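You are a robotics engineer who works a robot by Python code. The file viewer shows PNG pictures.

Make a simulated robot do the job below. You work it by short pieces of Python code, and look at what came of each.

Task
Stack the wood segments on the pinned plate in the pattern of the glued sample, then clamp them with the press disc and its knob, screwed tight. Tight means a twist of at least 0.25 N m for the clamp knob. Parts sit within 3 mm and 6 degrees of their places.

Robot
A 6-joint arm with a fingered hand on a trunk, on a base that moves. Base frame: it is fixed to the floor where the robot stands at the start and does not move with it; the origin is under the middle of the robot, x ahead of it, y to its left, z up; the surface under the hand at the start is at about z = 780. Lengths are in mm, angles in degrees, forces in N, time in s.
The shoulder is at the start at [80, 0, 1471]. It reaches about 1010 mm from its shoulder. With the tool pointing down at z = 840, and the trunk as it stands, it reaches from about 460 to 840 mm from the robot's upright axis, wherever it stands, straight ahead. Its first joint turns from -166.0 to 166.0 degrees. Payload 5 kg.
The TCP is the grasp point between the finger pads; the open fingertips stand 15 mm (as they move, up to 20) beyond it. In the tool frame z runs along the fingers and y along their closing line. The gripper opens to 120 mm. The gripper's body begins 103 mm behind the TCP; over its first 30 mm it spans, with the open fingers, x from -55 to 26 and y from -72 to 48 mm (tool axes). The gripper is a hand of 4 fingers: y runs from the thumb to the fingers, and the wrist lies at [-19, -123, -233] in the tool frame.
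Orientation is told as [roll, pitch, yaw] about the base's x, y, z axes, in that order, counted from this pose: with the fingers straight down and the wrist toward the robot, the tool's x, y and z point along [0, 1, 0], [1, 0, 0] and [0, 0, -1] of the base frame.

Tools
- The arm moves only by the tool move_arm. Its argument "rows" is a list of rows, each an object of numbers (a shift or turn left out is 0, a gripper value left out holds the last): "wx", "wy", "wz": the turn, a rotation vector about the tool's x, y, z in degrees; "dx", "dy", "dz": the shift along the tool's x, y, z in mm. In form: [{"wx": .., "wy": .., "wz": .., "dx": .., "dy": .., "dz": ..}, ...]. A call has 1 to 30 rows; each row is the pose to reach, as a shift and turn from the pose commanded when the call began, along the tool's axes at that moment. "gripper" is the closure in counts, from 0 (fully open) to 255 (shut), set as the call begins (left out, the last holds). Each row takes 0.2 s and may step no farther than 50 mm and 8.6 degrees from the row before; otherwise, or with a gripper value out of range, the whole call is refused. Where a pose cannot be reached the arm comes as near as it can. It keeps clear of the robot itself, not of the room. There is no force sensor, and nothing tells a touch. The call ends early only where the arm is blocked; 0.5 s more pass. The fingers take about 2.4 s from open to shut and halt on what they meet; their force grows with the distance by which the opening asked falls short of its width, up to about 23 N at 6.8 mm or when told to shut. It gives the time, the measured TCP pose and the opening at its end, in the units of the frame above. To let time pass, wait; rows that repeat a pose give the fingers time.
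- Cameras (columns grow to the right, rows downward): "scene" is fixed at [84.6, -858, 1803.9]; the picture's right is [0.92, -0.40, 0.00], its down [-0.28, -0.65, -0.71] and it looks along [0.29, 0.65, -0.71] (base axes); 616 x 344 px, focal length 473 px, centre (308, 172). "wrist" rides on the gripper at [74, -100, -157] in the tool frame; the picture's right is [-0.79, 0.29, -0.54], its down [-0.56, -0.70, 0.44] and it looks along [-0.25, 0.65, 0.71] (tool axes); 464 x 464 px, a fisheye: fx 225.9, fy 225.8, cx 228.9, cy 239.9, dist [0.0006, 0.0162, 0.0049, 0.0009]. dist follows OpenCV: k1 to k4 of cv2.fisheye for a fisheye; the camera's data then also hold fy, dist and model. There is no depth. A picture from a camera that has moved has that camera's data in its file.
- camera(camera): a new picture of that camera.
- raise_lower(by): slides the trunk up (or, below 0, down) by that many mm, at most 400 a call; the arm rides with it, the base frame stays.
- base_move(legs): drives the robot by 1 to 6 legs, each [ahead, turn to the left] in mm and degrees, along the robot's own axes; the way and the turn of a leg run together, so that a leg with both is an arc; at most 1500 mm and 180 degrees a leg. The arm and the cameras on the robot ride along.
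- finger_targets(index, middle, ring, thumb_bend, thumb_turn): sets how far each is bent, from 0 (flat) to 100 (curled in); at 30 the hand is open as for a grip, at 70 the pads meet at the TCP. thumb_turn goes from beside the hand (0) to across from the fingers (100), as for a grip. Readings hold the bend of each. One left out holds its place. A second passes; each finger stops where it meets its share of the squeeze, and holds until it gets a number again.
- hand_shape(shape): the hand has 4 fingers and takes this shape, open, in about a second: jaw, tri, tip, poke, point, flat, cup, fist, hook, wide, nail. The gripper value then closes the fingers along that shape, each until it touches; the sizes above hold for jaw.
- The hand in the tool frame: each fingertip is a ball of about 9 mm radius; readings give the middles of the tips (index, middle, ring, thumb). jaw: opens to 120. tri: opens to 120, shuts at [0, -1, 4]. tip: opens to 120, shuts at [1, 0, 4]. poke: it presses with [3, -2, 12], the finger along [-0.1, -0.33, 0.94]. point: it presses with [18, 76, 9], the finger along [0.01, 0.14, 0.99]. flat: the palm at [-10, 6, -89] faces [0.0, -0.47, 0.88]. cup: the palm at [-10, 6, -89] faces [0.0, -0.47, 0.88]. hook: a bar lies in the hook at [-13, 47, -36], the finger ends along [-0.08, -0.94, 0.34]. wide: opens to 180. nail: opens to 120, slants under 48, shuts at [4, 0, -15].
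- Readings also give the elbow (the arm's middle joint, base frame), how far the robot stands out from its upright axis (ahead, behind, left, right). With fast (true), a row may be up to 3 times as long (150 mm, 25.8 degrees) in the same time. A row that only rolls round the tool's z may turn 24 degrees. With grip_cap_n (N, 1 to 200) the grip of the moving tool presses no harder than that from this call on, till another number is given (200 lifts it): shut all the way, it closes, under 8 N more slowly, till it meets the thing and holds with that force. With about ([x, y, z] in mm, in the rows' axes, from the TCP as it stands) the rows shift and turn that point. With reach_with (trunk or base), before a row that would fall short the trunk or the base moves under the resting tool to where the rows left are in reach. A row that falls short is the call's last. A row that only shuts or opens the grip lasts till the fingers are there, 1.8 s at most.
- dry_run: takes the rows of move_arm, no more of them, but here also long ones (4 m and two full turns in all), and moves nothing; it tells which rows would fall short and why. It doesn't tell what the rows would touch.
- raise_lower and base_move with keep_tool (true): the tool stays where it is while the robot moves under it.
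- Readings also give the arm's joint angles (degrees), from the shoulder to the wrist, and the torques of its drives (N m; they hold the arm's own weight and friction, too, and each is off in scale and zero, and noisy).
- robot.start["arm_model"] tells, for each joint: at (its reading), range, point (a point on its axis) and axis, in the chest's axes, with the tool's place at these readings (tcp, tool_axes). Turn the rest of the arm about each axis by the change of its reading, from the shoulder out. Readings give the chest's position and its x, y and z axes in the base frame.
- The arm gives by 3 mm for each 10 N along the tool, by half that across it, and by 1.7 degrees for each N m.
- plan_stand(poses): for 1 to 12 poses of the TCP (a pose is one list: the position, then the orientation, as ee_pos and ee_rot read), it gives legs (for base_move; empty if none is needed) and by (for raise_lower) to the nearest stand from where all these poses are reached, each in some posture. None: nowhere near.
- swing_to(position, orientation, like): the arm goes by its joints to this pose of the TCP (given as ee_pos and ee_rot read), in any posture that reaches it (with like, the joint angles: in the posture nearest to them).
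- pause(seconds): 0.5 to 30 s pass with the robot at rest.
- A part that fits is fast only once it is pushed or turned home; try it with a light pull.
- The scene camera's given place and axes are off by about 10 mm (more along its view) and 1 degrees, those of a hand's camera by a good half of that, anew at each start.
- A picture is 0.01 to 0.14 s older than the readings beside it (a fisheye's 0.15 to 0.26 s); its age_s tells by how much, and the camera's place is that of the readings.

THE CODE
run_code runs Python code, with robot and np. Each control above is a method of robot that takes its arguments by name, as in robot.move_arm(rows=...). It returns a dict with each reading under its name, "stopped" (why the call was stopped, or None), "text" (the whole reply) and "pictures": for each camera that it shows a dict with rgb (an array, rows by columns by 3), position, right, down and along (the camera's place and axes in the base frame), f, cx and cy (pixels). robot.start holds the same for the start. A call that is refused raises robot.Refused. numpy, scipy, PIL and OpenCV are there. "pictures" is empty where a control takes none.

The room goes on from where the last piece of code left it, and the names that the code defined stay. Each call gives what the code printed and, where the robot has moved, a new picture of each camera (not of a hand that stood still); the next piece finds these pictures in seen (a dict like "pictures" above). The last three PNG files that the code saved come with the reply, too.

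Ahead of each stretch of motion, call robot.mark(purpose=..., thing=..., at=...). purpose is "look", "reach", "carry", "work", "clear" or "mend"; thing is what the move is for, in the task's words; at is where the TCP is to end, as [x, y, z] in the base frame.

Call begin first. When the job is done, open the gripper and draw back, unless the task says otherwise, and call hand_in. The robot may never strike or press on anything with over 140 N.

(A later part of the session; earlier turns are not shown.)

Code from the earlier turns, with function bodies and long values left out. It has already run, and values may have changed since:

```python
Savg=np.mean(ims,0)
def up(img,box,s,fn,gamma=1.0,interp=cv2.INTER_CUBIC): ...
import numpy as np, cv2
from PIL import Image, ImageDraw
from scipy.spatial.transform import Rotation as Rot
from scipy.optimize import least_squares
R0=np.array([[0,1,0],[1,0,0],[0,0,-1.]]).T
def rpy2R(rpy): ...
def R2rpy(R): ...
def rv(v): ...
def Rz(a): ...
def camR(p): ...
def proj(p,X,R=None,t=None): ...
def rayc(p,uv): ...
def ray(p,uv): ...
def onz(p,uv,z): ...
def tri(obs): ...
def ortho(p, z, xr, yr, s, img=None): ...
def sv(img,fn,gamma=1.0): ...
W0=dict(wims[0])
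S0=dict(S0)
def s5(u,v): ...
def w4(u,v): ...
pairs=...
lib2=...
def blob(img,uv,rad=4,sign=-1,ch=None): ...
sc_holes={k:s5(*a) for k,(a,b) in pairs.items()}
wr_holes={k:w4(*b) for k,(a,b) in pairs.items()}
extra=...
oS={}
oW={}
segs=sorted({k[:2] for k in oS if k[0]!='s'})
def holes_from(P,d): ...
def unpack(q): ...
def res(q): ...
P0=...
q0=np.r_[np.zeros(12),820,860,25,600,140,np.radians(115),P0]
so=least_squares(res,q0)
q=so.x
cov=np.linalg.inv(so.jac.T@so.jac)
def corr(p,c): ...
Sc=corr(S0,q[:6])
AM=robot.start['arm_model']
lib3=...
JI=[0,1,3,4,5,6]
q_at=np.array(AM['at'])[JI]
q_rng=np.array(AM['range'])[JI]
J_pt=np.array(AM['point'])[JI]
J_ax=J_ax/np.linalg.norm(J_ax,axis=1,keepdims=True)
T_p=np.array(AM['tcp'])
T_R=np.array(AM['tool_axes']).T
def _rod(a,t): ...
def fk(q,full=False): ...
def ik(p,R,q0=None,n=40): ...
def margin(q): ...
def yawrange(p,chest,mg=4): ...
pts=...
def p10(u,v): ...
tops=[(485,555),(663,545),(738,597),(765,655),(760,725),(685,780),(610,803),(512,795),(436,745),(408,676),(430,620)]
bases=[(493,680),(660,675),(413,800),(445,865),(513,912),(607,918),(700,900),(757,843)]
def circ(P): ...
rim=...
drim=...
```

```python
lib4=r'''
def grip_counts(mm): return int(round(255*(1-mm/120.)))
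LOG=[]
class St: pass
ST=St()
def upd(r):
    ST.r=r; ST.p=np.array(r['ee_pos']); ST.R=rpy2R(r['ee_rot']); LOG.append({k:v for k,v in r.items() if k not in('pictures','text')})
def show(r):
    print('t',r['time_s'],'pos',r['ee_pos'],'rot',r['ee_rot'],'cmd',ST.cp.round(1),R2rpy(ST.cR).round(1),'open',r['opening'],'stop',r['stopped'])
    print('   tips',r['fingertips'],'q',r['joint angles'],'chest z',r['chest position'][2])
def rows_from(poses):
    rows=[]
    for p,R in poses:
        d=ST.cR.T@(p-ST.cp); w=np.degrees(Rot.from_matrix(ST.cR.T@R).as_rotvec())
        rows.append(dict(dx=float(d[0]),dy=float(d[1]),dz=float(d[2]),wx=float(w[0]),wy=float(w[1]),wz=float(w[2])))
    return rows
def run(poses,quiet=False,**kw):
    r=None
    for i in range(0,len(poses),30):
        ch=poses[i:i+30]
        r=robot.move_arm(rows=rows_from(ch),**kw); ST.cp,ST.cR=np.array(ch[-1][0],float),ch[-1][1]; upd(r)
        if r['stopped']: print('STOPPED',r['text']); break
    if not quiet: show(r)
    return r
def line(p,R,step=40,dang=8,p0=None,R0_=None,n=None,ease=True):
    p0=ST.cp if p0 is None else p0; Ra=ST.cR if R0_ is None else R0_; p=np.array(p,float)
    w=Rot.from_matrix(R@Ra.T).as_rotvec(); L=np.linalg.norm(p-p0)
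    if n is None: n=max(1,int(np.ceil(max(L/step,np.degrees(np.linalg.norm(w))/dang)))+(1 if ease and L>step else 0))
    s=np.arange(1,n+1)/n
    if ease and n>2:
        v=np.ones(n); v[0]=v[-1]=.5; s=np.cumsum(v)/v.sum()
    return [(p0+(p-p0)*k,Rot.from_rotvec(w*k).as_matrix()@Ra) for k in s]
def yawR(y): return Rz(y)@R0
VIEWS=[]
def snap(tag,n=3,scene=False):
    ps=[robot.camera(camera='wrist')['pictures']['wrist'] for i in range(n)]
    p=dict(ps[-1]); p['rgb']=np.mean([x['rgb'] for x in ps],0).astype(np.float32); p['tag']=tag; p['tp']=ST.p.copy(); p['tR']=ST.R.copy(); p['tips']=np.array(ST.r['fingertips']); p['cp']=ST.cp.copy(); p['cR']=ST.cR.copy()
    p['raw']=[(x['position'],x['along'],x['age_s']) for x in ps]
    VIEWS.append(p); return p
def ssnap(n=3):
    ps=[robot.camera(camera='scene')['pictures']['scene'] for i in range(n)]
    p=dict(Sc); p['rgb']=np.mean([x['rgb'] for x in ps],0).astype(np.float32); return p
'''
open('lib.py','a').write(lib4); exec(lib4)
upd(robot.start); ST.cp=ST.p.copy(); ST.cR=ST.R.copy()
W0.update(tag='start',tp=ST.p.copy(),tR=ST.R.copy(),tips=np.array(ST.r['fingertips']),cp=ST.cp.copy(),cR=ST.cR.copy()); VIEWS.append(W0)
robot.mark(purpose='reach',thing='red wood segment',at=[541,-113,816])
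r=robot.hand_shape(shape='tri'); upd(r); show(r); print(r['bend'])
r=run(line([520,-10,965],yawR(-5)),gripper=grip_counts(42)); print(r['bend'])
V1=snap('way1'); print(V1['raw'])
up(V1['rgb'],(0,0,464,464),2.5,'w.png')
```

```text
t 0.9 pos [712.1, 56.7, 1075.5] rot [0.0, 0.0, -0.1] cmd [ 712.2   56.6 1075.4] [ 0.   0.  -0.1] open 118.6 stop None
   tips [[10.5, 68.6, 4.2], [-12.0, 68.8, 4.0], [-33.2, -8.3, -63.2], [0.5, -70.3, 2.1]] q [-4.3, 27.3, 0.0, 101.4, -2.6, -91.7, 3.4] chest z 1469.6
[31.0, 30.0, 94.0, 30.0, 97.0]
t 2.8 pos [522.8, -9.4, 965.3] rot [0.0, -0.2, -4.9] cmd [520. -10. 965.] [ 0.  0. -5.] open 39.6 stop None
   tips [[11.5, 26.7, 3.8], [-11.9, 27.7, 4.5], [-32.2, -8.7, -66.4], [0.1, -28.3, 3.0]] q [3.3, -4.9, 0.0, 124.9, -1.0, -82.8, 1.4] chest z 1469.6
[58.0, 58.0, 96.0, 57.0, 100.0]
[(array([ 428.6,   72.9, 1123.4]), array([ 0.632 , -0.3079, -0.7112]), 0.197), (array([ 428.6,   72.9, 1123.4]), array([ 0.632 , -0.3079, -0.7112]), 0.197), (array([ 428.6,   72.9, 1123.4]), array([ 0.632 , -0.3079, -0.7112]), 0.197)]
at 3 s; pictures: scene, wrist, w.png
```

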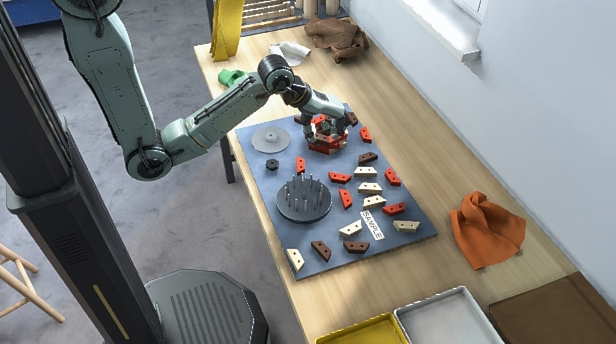

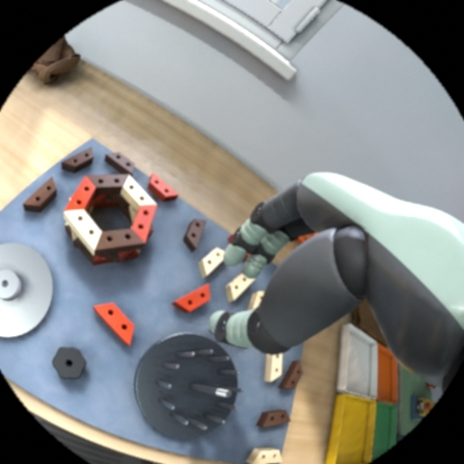

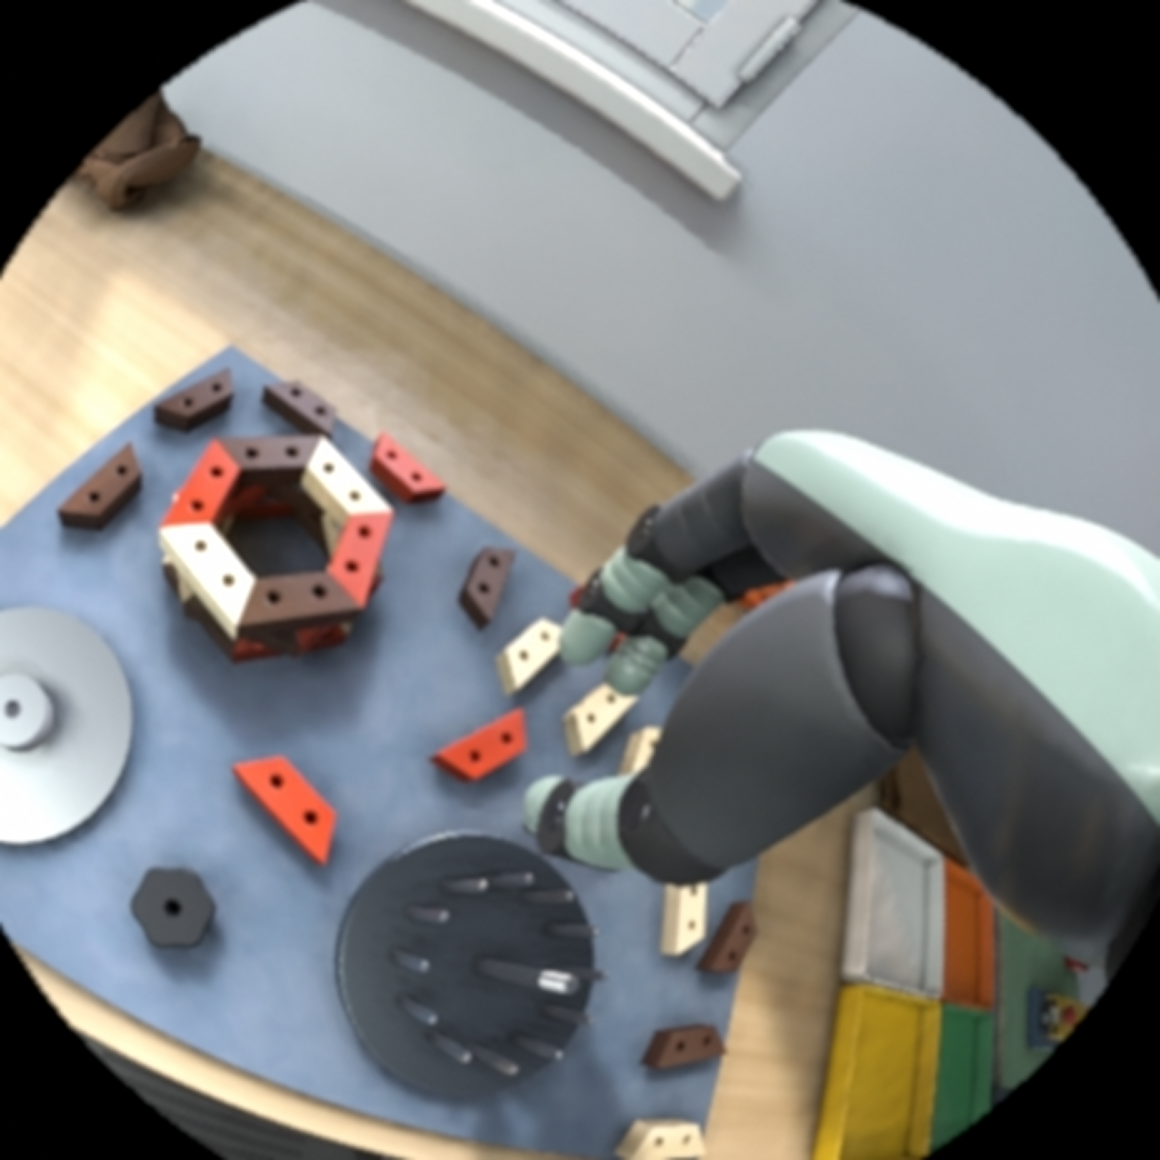

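```python
V1=VIEWS[-1]
up(V1['rgb'],(55,165,165,275),9,'a.png',0.6)
up(V1['rgb'],(128,325,250,447),9,'b.png',0.6)
S1=ssnap()
up(S1['rgb'],(280,75,365,160),12,'c.png',0.8)
```

```text
at 3 s; pictures: a.png, b.png, c.png
```

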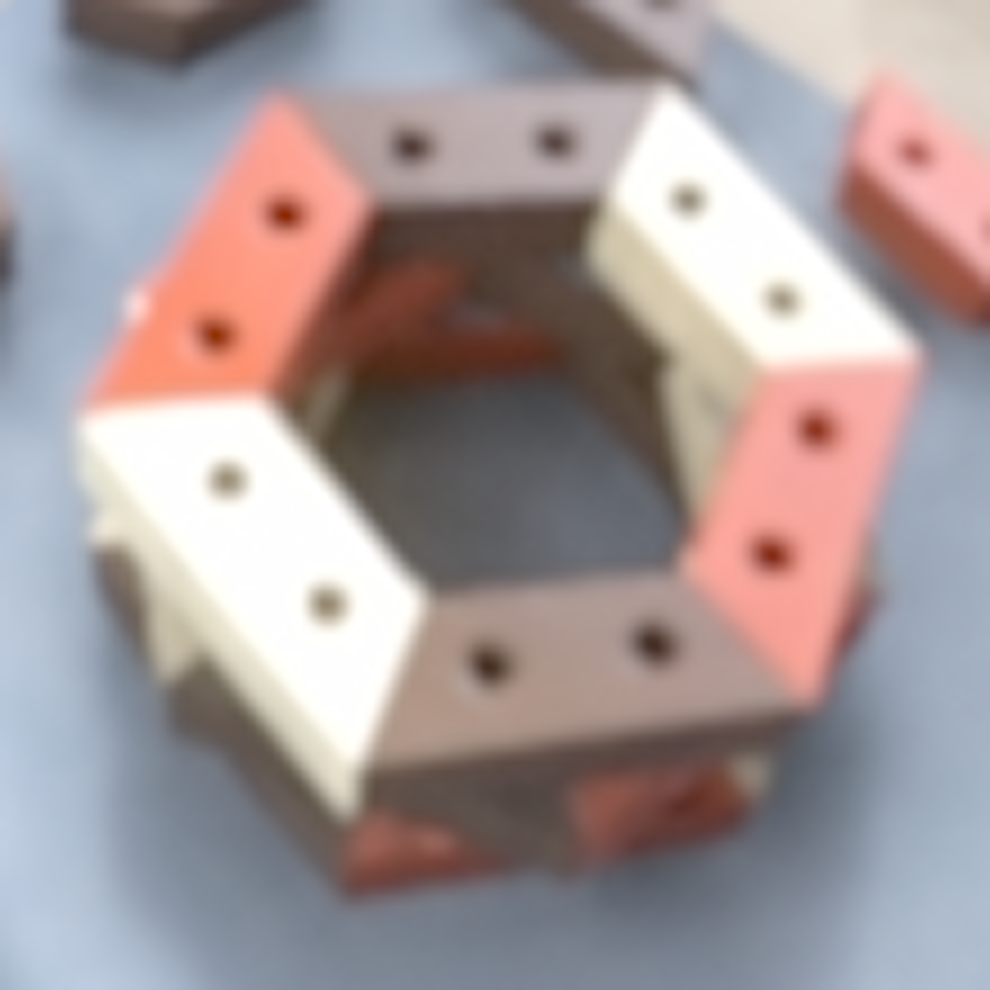

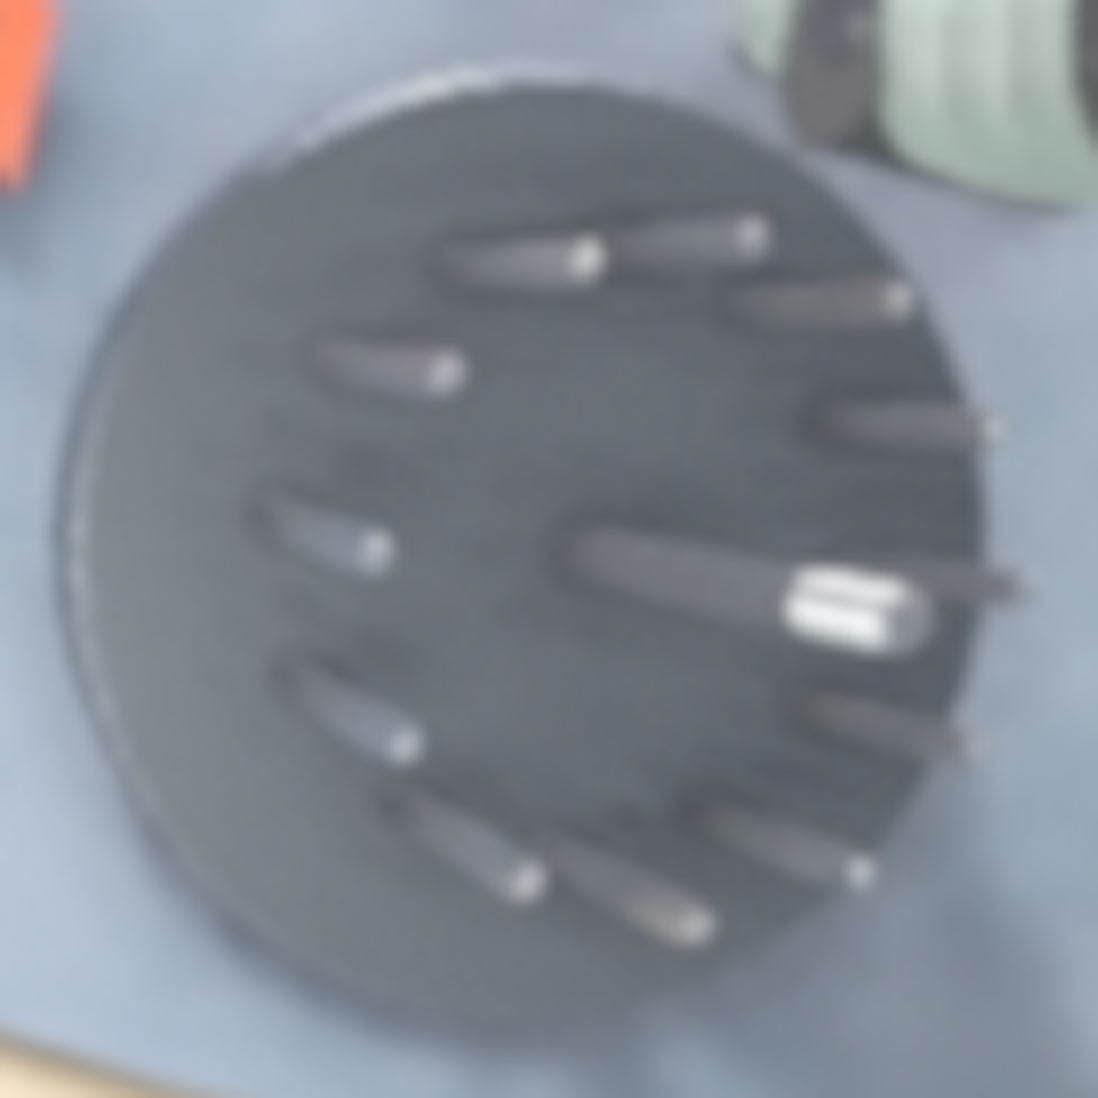

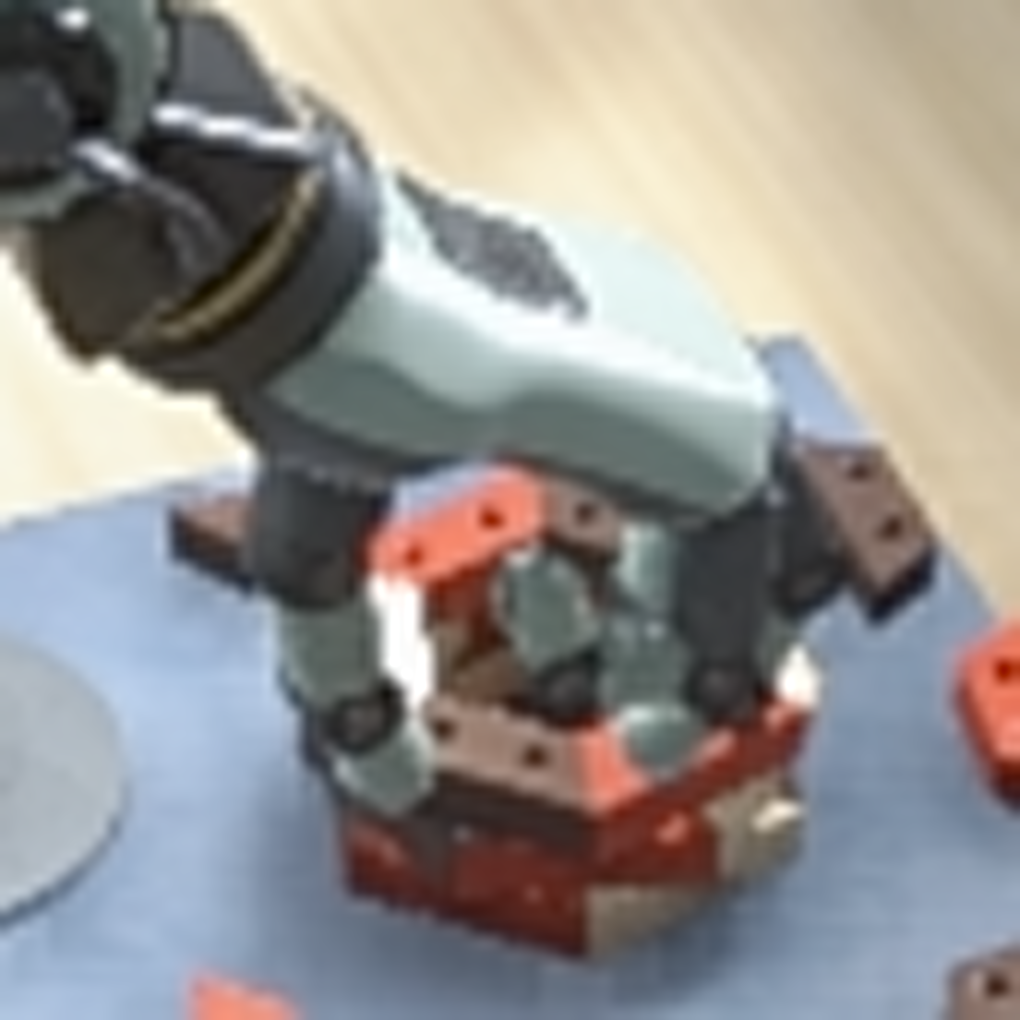

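```python
lib5=r'''
HE_t=np.array([74,-100,-157.])
def he_nom():
    Rs=[];ts=[]
    for v in VIEWS:
        Rs.append(v['tR'].T@camR(v)); ts.append(v['tR'].T@(np.array(v['position'])-v['tp']))
    return Rot.from_matrix(Rs).mean().as_matrix(),np.mean(ts,0)
def mkcam(v,R,t):
    p=dict(v); p['position']=np.array(t); p['right'],p['down'],p['along']=R.T; return p
def seg_holes(P,z,d):
    u=np.array([np.cos(np.radians(P[2])),np.sin(np.radians(P[2]))])
    return np.array([np.r_[P[:2]-u*d/2,z],np.r_[P[:2]+u*d/2,z]])
def ring(c,a0,Rr,z):
    a=np.radians(a0+30*np.arange(12)); return np.c_[c[0]+Rr*np.cos(a),c[1]+Rr*np.sin(a),np.full(12,z)]
def overlay(v,pts,box,s,fn,gamma=.7,lines=()):
    x0,y0,x1,y1=box
    c=cv2.resize(v['rgb'][y0:y1,x0:x1].astype(np.float32),None,fx=s,fy=s,interpolation=cv2.INTER_CUBIC)
    im=Image.fromarray((255*(np.clip(c,0,255)/255)**gamma).astype(np.uint8)); D=ImageDraw.Draw(im)
    T=lambda uv:((np.asarray(uv)-[x0,y0]+.5)*s-.5)
    for uv in pts:
        u,w=T(uv); D.line([u-4,w,u+4,w],fill=(0,255,0)); D.line([u,w-4,u,w+4],fill=(0,255,0))
    for L in lines: D.line([tuple(x) for x in T(L)],fill=(0,255,255))
    if fn: im.save(fn)
    return im
'''
open('lib.py','a').write(lib5); exec(lib5)
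HR,Ht=he_nom(); print(HR.round(4),Ht)
for v in VIEWS: print(v['tR'].T@(v['position']-v['tp']), np.degrees(Rot.from_matrix(HR.T@v['tR'].T@camR(v)).as_rotvec()))
SEG={s:np.array([p[0],p[1],np.degrees(p[2])]) for s,p in zip(segs,q[18:].reshape(-1,3))}
allX=unpack(q)[2]
V1c=corr(V1,np.r_[q[6:9],q[9:12]])
overlay(V1,[proj(V1c,X) for X in allX.values()],(0,130,330,464),3.5,'a.png')
```

```text
[[-0.7888 -0.5608 -0.2515]
 [ 0.2889 -0.6995  0.6536]
 [-0.5424  0.4429  0.7138]] [  74.18888683 -100.38155089 -158.02559653]
[  74.42482994 -100.43004873 -157.6       ] [ 0.0369557  -0.06873367 -0.05426594]
[  73.95294372 -100.33305306 -158.45119305] [-0.0369557   0.06873367  0.05426594]
at 3 s; pictures: a.png
```

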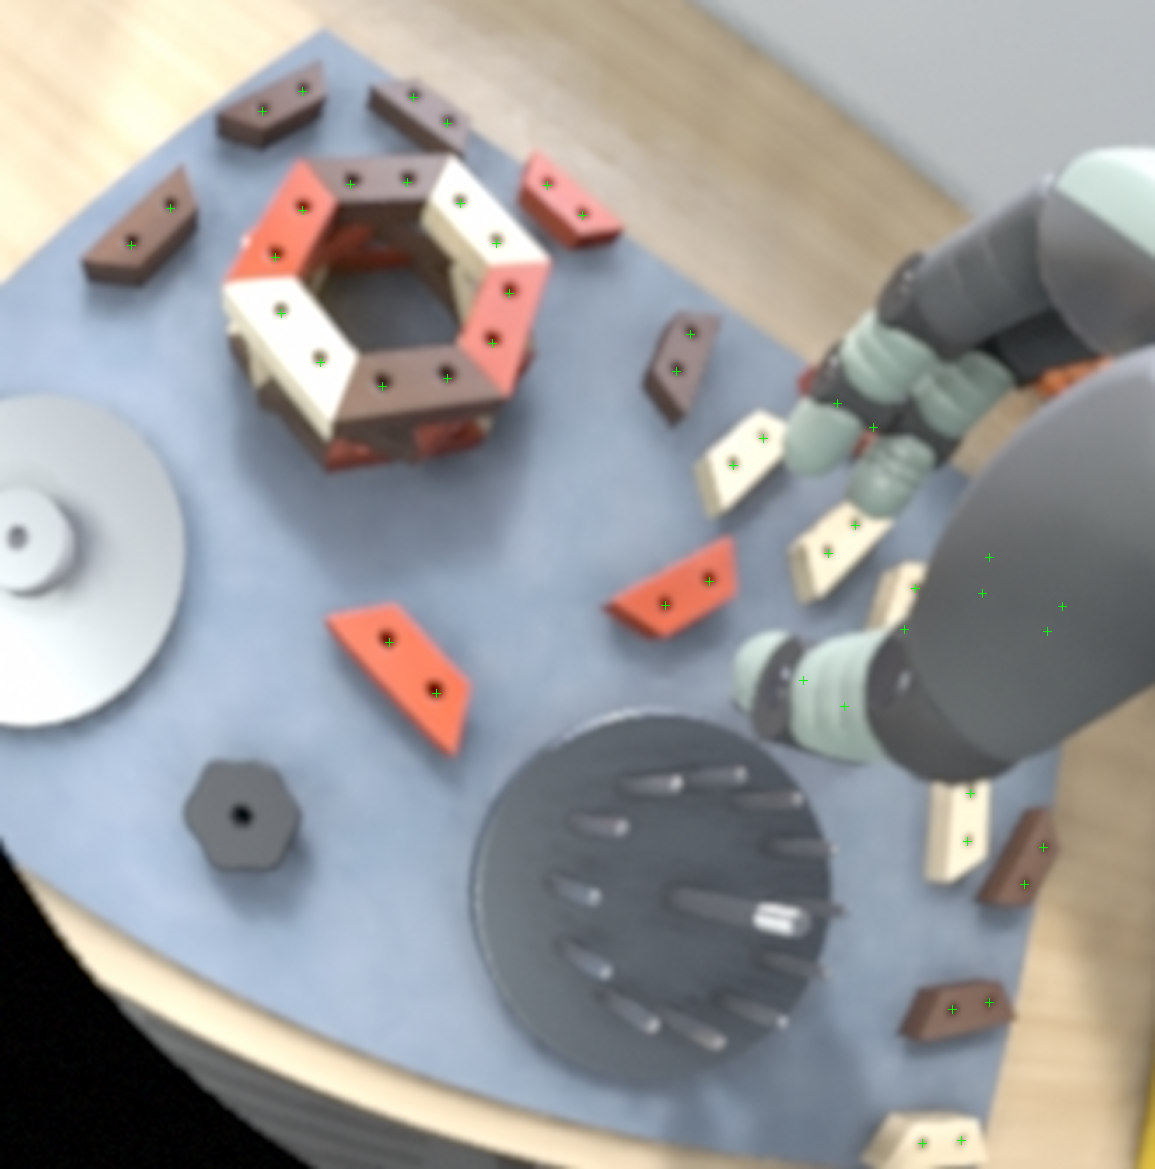

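```python
lib6=r'''
PAR={}; OBS=[]; PRI={}
def vcam(v,P=None):
    P=PAR if P is None else P
    if v.get('model')!='fisheye':
        c=P['sc']; return mkcam(v,rv(c[3:])@camR(S0),S0['position']+c[:3])
    R=camR(v); h=P['he']; t=np.array(v['position'])+R@h[:3]; R=R@rv(h[3:])
    d=P.get('v_'+v['tag'])
    if d is not None:
        Q=rv(d[3:]); t=v['tp']+Q@(t-v['tp'])+d[:3]; R=Q@R
    return mkcam(v,R,t)
def LM(P):
    X={}; zs,zt,d=P['g']; Rr=d/2/np.sin(np.radians(15))
    for s in segs:
        h=seg_holes(P[s],zs,d); X[s+'a'],X[s+'b']=h
    for i,x in enumerate(ring(P['samp'][:2],P['samp'][2],Rr,zt)): X['s%d'%((-i)%12+1)]=x
    pl=P['pl']
    for i,x in enumerate(ring(pl[:2],pl[2],Rr,pl[3])): X['pt%d'%i]=x
    for i,x in enumerate(ring(pl[:2],pl[2],Rr,pl[4])): X['pb%d'%i]=x
    X['rodt']=np.r_[pl[:2],pl[5]]; X['rodb']=np.r_[pl[:2],pl[4]]
    X['knob']=P['knob']; X['hub']=P['hub']
    return X
def solveBA(free=None,verbose=True):
    keys=[k for k in PAR if free is None or k in free]; sz=[len(PAR[k]) for k in keys]; ix=np.cumsum([0]+sz)
    def mk(x):
        P=dict(PAR); P.update({k:x[ix[i]:ix[i+1]] for i,k in enumerate(keys)}); return P
    def f(x):
        P=mk(x); X=LM(P); r=[]
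        for v,o in OBS:
            if not o: continue
            c=vcam(v,P); ks=list(o); uv=proj(c,np.array([X[k] for k in ks]))
            r.append(((uv-np.array([o[k][0] for k in ks]))/np.array([o[k][1] for k in ks])[:,None]).ravel())
        for k in keys:
            if k in PRI: r.append((P[k]-PRI[k][0])/PRI[k][1])
        return np.concatenate(r)
    s=least_squares(f,np.concatenate([PAR[k] for k in keys]),loss='soft_l1',f_scale=1.5,x_scale='jac',max_nfev=40)
    PAR.update(mk(s.x)); sd=np.sqrt(np.diag(np.linalg.pinv(s.jac.T@s.jac)))
    if verbose:
        print('cost',round(s.cost,1),len(s.fun))
        for i,k in enumerate(keys):
            if k not in segs: print(k,PAR[k].round(2),'+-',sd[ix[i]:ix[i+1]].round(2))
def detect(v,names,tol=2.0,amin=12):
    c=vcam(v); X=LM(PAR); o={}
    for k in names:
        uv=proj(c,X[k]); 
        if not(8<uv[0]<455 and 8<uv[1]<455) or np.hypot(uv[0]-232,uv[1]-232)>262: continue
        dist=np.linalg.norm(X[k]-c['position']); rp=3.6*226/dist
        try: u,a,s=blob(v['rgb'],uv,max(2.8,rp*1.7),ch=0)
        except Exception as e: continue
        if np.linalg.norm(u-uv)<tol and a<-amin and .35*rp<s<1.0*rp+.3: o[k]=(u,.25)
    return o
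def addview(v):
    PAR['v_'+v['tag']]=np.zeros(6); PRI['v_'+v['tag']]=(np.zeros(6),np.array([.5,.5,.5,.1,.1,.1]))
'''
open('lib.py','a').write(lib6); exec(lib6)
np.set_printoptions(suppress=True,linewidth=170)
PAR.update(sc=q[:6].copy(),he=np.zeros(6),g=q[12:15].copy(),samp=np.array([q[15],q[16],np.degrees(q[17])]),pl=np.array([433.5,-65,10.9,860,810,905.]),knob=np.array([400,90,825.]),hub=np.array([441,208,824.]))
PAR.update({s:SEG[s].copy() for s in segs})
PRI['sc']=(np.zeros(6),np.array([10,10,10,.8,.8,.8])); PRI['he']=(np.zeros(6),np.array([5,5,5,.5,.5,.5]))
addview(W0); addview(V1)
holes=[s+a for s in segs for a in 'ab']+['s%d'%i for i in range(1,13)]
o0={k:(u,.25) for k,u in oS.items()}; o1={k:(u,.25) for k,u in oW.items()}
o2=detect(V1,holes+['knob','hub'],tol=3)
for k in ['r4a','r4b','r6a','r6b','c4a','c4b','r5a','r5b','c3a','c3b','c5b']: o2.pop(k,None)
print(sorted(o2))
def assoc(v,o,uvs,pref,sg):
    X=LM(PAR); c=vcam(v); ks=[k for k in X if k.startswith(pref)]; U=proj(c,np.array([X[k] for k in ks]))
    for uv in uvs:
        i=np.argmin(np.linalg.norm(U-uv,axis=1)); o[ks[i]]=(np.array(uv),sg)
b9=lambda u,v:np.array([128+(u+.5)/9-.5,325+(v+.5)/9-.5])
assoc(V1,o2,[b9(*t) for t in [(585,258),(748,235),(897,298),(985,428),(1005,585),(968,745),(858,872),(692,922),(522,878),(400,742),(372,548),(443,370)]],'pt',.5)
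assoc(V1,o2,[b9(*t) for t in [(455,262),(738,305),(825,418),(812,708),(703,815),(403,805),(293,682),(268,513),(325,355)]],'pb',1.)
o2['rodt']=(b9(895,615),.7);o2['rodb']=(b9(575,548),1.)
assoc(S0,o0,[p10(*t) for t in tops],'pt',.4); assoc(S0,o0,[p10(*t) for t in bases],'pb',.6)
o0['rodt']=(p10(572,535),.5); o0['knob']=(blob(S0['rgb'],p10(272,429),2)[0],.25); o0['hub']=(blob(S0['rgb'],p10(257,152),2)[0],.25)
o2['knob']=(blob(V1['rgb'],[69,362.7],5)[0],.25); o2['hub']=(np.array([4.4,283.2]),.4)
OBS[:]=[(S0,o0),(W0,o1),(V1,o2)]
solveBA()
```

```text
['b3b', 'b4a', 'b5b', 'c2a', 'r3b']
cost 48.0 300
sc [ 4.67  6.3   1.05 -0.79  0.4  -0.79] +- [6.43 6.41 5.62 0.13 0.16 0.23]
he [ 0.96  1.11  0.43 -0.33 -0.14  0.05] +- [4.42 4.42 4.48 0.19 0.19 0.18]
g [819.82 855.79  25.24] +- [4.9  4.86 0.11]
samp [602.61 137.25 116.28] +- [4.44 4.48 0.27]
pl [433.62 -67.08  10.9  866.24 818.51 911.51] +- [4.52 4.58 0.31 4.84 4.96 5.11]
knob [402.62  91.77 826.21] +- [4.37 4.41 5.1 ]
hub [443.48 208.13 826.53] +- [4.33 4.62 5.5 ]
v_start [-0.    0.1   0.1   0.01  0.01 -0.02] +- [0.48 0.48 0.46 0.09 0.1  0.09]
v_way1 [-0.01 -0.11 -0.1  -0.01  0.    0.01] +- [0.48 0.48 0.47 0.09 0.09 0.08]
at 3 s; pictures: none, as the robot has not moved
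```

```python
c=vcam(V1);X=LM(PAR)
for k in holes:
    uv=proj(c,X[k]); dist=np.linalg.norm(X[k]-c['position']); rp=3.6*226/dist
    try:
        u,a,s=blob(V1['rgb'],uv,max(2.8,rp*1.7),ch=0); print(k,(u-uv).round(2),round(a),round(s,2),round(rp,2),end=' | ')
    except Exception as e: print(k,e)
print(V1['rgb'][303:313,105:116,0].round())
```

```text
b1a [ 0.29 -0.21] -98 1.55 2.14 | b1b [ 0.21 -0.26] -93 1.45 2.09 | b2a [ 0.31 -0.05] -68 1.32 1.91 | b2b [ 0.28 -0.15] -79 1.38 1.86 | b3a [ 0.14 -0.08] -92 1.45 1.83 | b3b [0.1  0.02] -90 1.49 1.87 | b4a [ 0.13 -0.03] -70 1.49 2.02 | b4b [ 0.19 -0.02] -82 1.55 2.1 | b5a [-0.06  0.35] -48 1.39 1.92 | b5b [ 0.01 -0.02] -33 1.32 1.84 | b6a [0.15 0.28] -34 1.43 1.79 | b6b [0.25 0.24] -33 1.43 1.75 | c1a [-0.05 -0.05] -121 1.3 2.14 | c1b [-0.2  -0.03] -88 1.26 2.06 | c2a [-0.02  0.22] -115 1.28 2.08 | c2b [ 0.43 -0.45] -114 2.11 1.99 | c3a [30.28 23.16] -21248 711.51 1.99 | c3b [17.26 11.19] 358 0.28 1.93 | c4a boolean index did not match indexed array along axis 1; size of axis is 0 but size of corresponding boolean axis is 9
c4b [0.29 1.31] -42 0.25 1.6 | c5a [0.27 0.16] -85 1.17 1.93 | c5b [ -0.61 -29.78] 406 1.98 1.91 | c6a [-0.16  0.09] -99 1.34 1.88 | c6b [-0.21  0.07] -73 1.25 1.81 | r1a [ 0.25 -0.12] -101 1.39 1.92 | r1b [ 0.17 -0.06] -113 1.41 1.94 | r2a [-0.42  0.03] -189 1.95 2.64 | r2b [-0.09  0.06] -202 2.0 2.64 | r3a [0.07 0.29] -122 1.75 2.39 | r3b [-0.05 -0.02] -120 1.72 2.3 | r4a [-37.68   8.65] -312482307512 13.5 1.87 | r4b [-6.66  4.72] -47 0.02 1.84 | r5a [ 44.66 -59.89] -7153948707 19.45 2.22 | r5b [15.32  2.21] -3443 3.14 2.15 | r6a [-1.82  3.41] -2 3.03 1.78 | r6b [ 2.82 13.42] -47 0.02 1.73 | s1 [ 0.25 -0.15] -161 1.72 2.49 | s2 [ 0.21 -0.22] -167 1.69 2.39 | s3 [ 0.3  -0.21] -110 1.67 2.32 | s4 [ 0.19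 -0.27] -115 1.67 2.29 | s5 [0.02 0.04] -156 1.33 2.3 | s6 [-0.05 -0.18] -137 1.32 2.36 | s7 [ 0.11 -0.06] -150 1.79 2.45 | s8 [-0.01 -0.22] -166 1.83 2.56 | s9 [ 0.09 -0.25] -117 1.98 2.66 | s10 [ 0.24 -0.31] -112 1.88 2.71 | s11 [-0.09 -0.12] -166 1.47 2.68 | s12 [ 0.09 -0.07] -157 1.39 2.6 | [[176. 185. 191. 197. 207. 214. 215. 211. 197. 173. 145.]
 [215. 221. 225. 230. 234. 238. 238. 234. 222. 202. 172.]
 [239. 242. 243. 245. 248. 248. 250. 245. 239. 225. 200.]
 [249. 250. 250. 252. 253. 253. 253. 252. 248. 239. 223.]
 [253. 254. 253. 252. 252. 252. 253. 253. 252. 248. 239.]
 [255. 255. 253. 247. 242. 239. 243. 249. 253. 251. 249.]
 [255. 254. 246. 227. 212. 207. 214. 231. 247. 253. 252.]
 [255. 252. 233. 195. 163. 154. 169. 200. 232. 249. 254.]
 [255. 250. 221. 169. 118. 105. 126. 169. 215. 243. 254.]
 [254. 250. 221. 162. 103.  81. 103. 152. 204. 241. 253.]]
at 3 s; pictures: none, as the robot has not moved
```

```python
lib7=r'''
from scipy.ndimage import gaussian_laplace, map_coordinates, gaussian_filter
def blob2(img,uv,rp,tol):
    g=img[...,0].astype(float); iu,iv=int(round(uv[0])),int(round(uv[1])); n=int(tol+4*rp+3)
    if iu-n<0 or iv-n<0 or iu+n>=g.shape[1] or iv+n>=g.shape[0]:
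        g=np.pad(g,n+8,'edge'); off=n+8
    else: off=0
    P=g[iv+off-n:iv+off+n+1,iu+off-n:iu+off+n+1]; L=gaussian_laplace(P,max(1.2,rp*.7))
    V,U=np.mgrid[iv-n:iv+n+1,iu-n:iu+n+1]; L[np.hypot(U-uv[0],V-uv[1])>tol]=-1e9
    j=np.unravel_index(np.argmax(L),L.shape); u0,v0=U[j],V[j]; rad=max(2.8,rp*1.6)
    for it in range(2):
        w=np.clip(rad+.5-np.hypot(U-u0,V-v0),0,1); m=w>0; Um,Vm,Pm,wm=U[m],V[m],P[m],w[m]
        f=lambda q: wm*(q[2]+q[3]*np.exp(-((Um-q[0])**2+(Vm-q[1])**2)/(2*q[4]**2))-Pm)
        s=least_squares(f,[u0,v0,Pm.max(),Pm.min()-Pm.max()-1,rp*.7],bounds=([u0-2,v0-2,0,-600,.5],[u0+2,v0+2,500,1,3*rp]),max_nfev=30)
        u0,v0=s.x[:2]
    return np.array([u0,v0]),s.x[3],s.x[4],np.sqrt(np.mean(s.fun**2))
def detect(v,names,tol=2.0,amin=20,X=None,c=None):
    c=vcam(v) if c is None else c; X=LM(PAR) if X is None else X; o={}
    for k in names:
        uv=proj(c,X[k]) 
        if not(5<uv[0]<458 and 5<uv[1]<458) or np.hypot(uv[0]-232,uv[1]-232)>258: continue
        dist=np.linalg.norm(X[k]-c['position']); rp=3.6*226/dist
        u,a,s,e=blob2(v['rgb'],uv,rp,tol)
        if np.linalg.norm(u-uv)<tol and a<-amin and .4*rp<s<.9*rp+.1 and e<.08*abs(a): o[k]=(u,.25)
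    return o
'''
open('lib.py','a').write(lib7); exec(lib7)
n2=detect(V1,holes); print(sorted(set(holes)-set(n2))); o2.update(n2)
n1=detect(W0,holes); print(sorted(set(holes)-set(n1))); o1.update(n1)
solveBA()
V1c=vcam(V1); S1c=mkcam(S1,camR(vcam(S0)),vcam(S0)['position'])
w25=lambda u,v:np.array([(u+.5)/2.5-.5,(v+.5)/2.5-.5]); c12=lambda u,v:np.array([280+(u+.5)/12-.5,75+(v+.5)/12-.5])
def toW(v,x): return v['tp']+np.asarray(x)@v['tR'].T
def toT(v,X): return (np.asarray(X)-v['tp'])@v['tR']
for nm,a,b in [('thtip',(550,803),(388,775)),('thIP',(572,822),(345,690)),('thMCP',(678,822),(315,565)),('thbase',(850,660),(330,440)),('mtip',(630,672),(660,742))]:
    X,e=tri([(V1c,w25(*a)),(S1c,c12(*b))]); print(nm,toT(V1,X).round(1),e)
tipsW=toW(V1,V1['tips'])
overlay(V1,proj(V1c,tipsW),(190,160,400,370),5,'a.png'); overlay(S1,proj(S1c,tipsW),(280,75,365,160),12,'c.png')
```

```text
['c2b', 'c3a', 'c3b', 'c4a', 'c4b', 'c5b', 'r4a', 'r4b', 'r5a', 'r5b', 'r6a', 'r6b']
['b5a', 'b5b', 'b6a', 'b6b', 'c5a', 'c6a', 'c6b', 'r4a', 'r4b', 's10']
cost 54.7 364
sc [ 5.1   5.99  0.22 -0.73  0.45 -0.81] +- [6.37 6.2  5.44 0.11 0.14 0.22]
he [ 1.13  1.12  0.24 -0.37 -0.16  0.05] +- [4.41 4.41 4.46 0.16 0.17 0.17]
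g [820.27 856.27  25.22] +- [4.82 4.77 0.09]
samp [602.33 137.17 116.25] +- [4.38 4.46 0.24]
pl [433.35 -67.08  10.93 866.7  819.02 911.94] +- [4.49 4.55 0.3  4.77 4.87 5.06]
knob [402.3   91.58 827.06] +- [4.32 4.38 4.95]
hub [443.   207.55 827.76] +- [4.28 4.49 5.22]
v_start [ 0.01  0.1   0.08  0.    0.02 -0.07] +- [0.48 0.48 0.45 0.08 0.09 0.08]
v_way1 [-0.03 -0.11 -0.08  0.   -0.01  0.06] +- [0.48 0.48 0.45 0.08 0.09 0.08]
thtip [ -1.3 -37.2  -3.4] [array([-0.06,  0.11]), array([ 0.03, -0.02])]
thIP [  1.8 -47.4 -27.7] [array([ 0.98, -1.84]), array([-0.48,  0.27])]
thMCP [ -1.2 -53.8 -67.9] [array([ 0.09, -0.18]), array([-0.04,  0.02])]
thbase [   1.4  -42.5 -107.7] [array([-8.58, 22.82]), array([ 2.49, -3.59])]
mtip [-13.6  22.8  -5.9] [array([-0.35,  0.84]), array([ 0.23, -0.23])]
at 3 s; pictures: a.png, c.png
```

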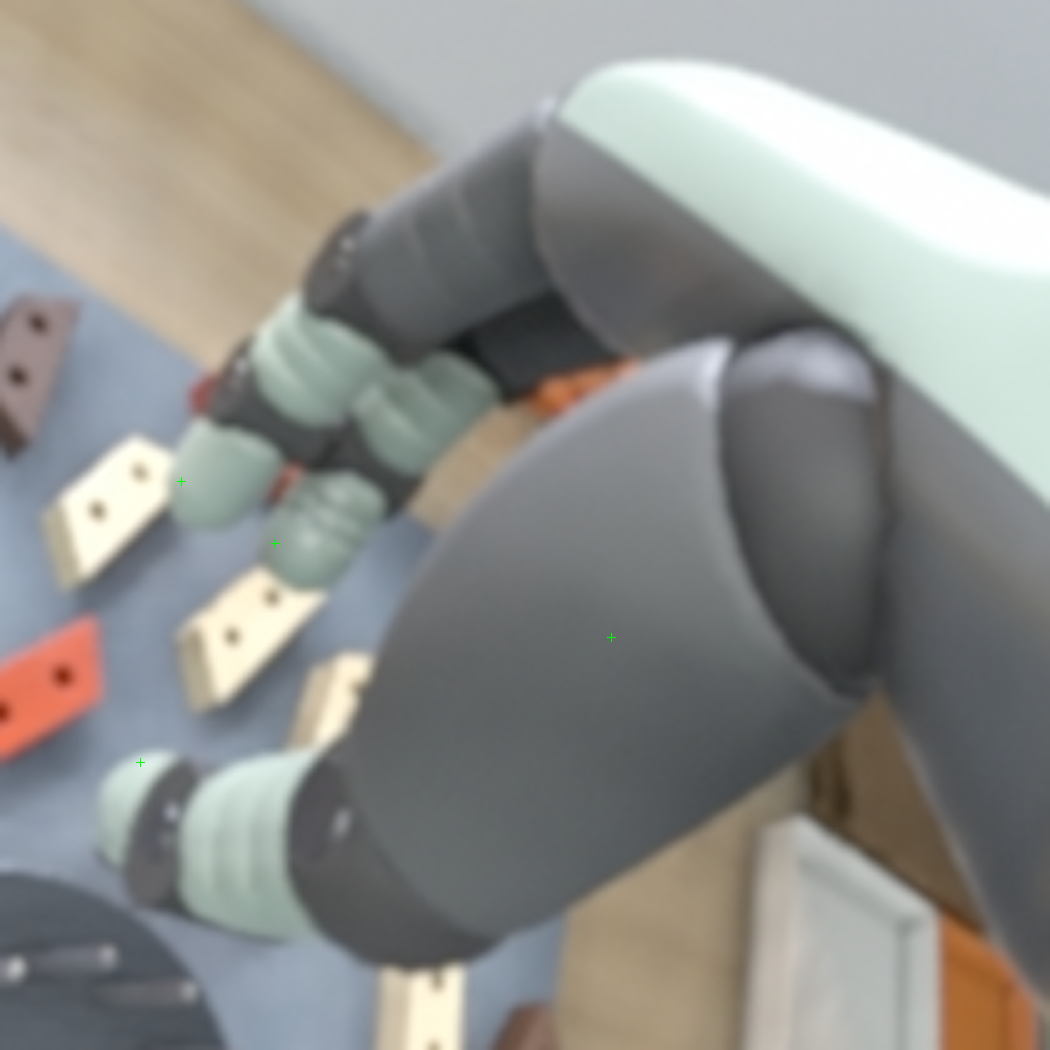

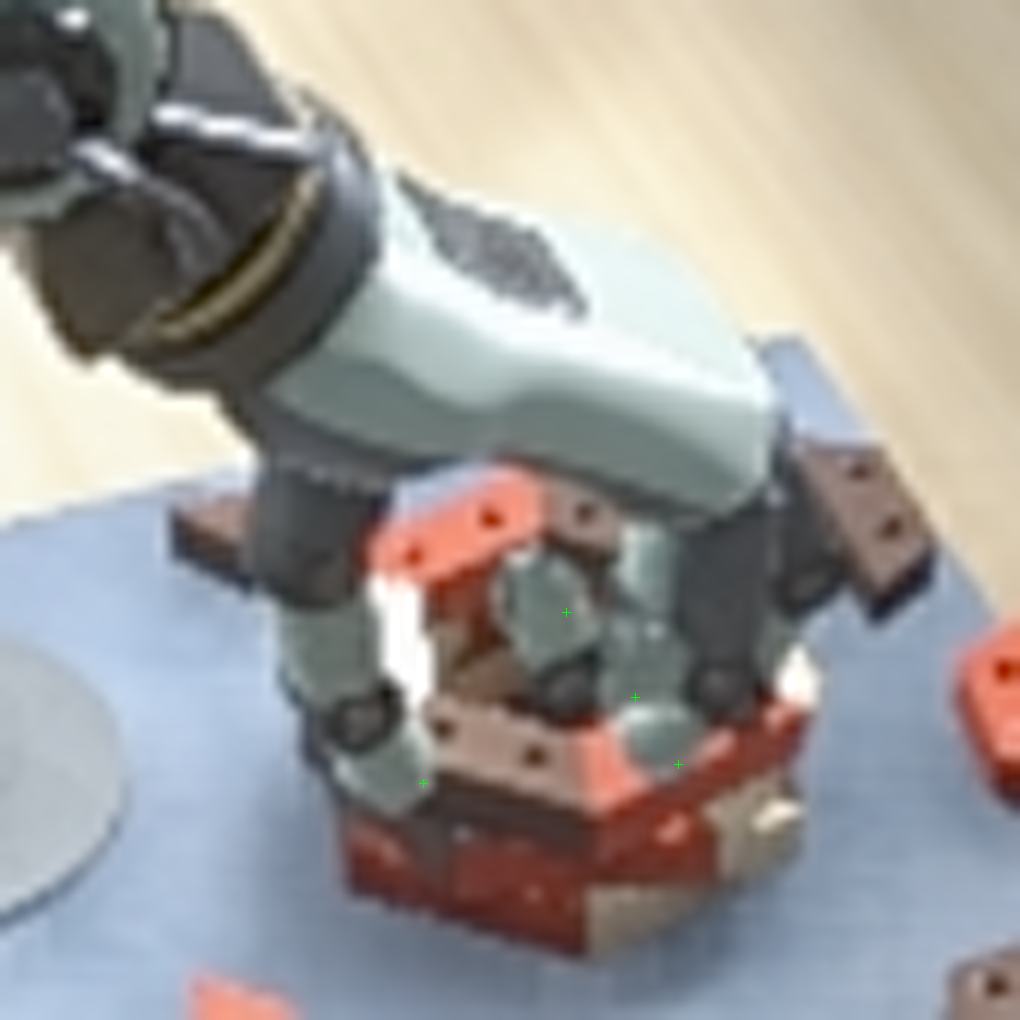

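```python
def grid(v,box,s,gamma=.8,pts=()):
    im=overlay(v,pts,box,s,None,gamma); return im
def montage(ims,fn,cols=None):
    cols=cols or len(ims); w=max(i.width for i in ims);h=max(i.height for i in ims); rows=(len(ims)+cols-1)//cols
    M=Image.new('RGB',(w*cols,h*rows))
    for k,i in enumerate(ims): M.paste(i,(w*(k%cols),h*(k//cols)))
    M.save(fn)
montage([grid(W0,(230,205,290,265),10),grid(W0,(185,335,245,395),10),grid(V1,(215,230,275,290),10),grid(V1,(200,295,260,355),10)],'a.png',2)
montage([grid(S0,(340,55,370,85),20),grid(S0,(388,50,418,80),20),grid(S1,(297,120,327,150),20),grid(S1,(320,118,350,148),20)],'b.png',2)
```

```text
at 3 s; pictures: a.png, b.png
```

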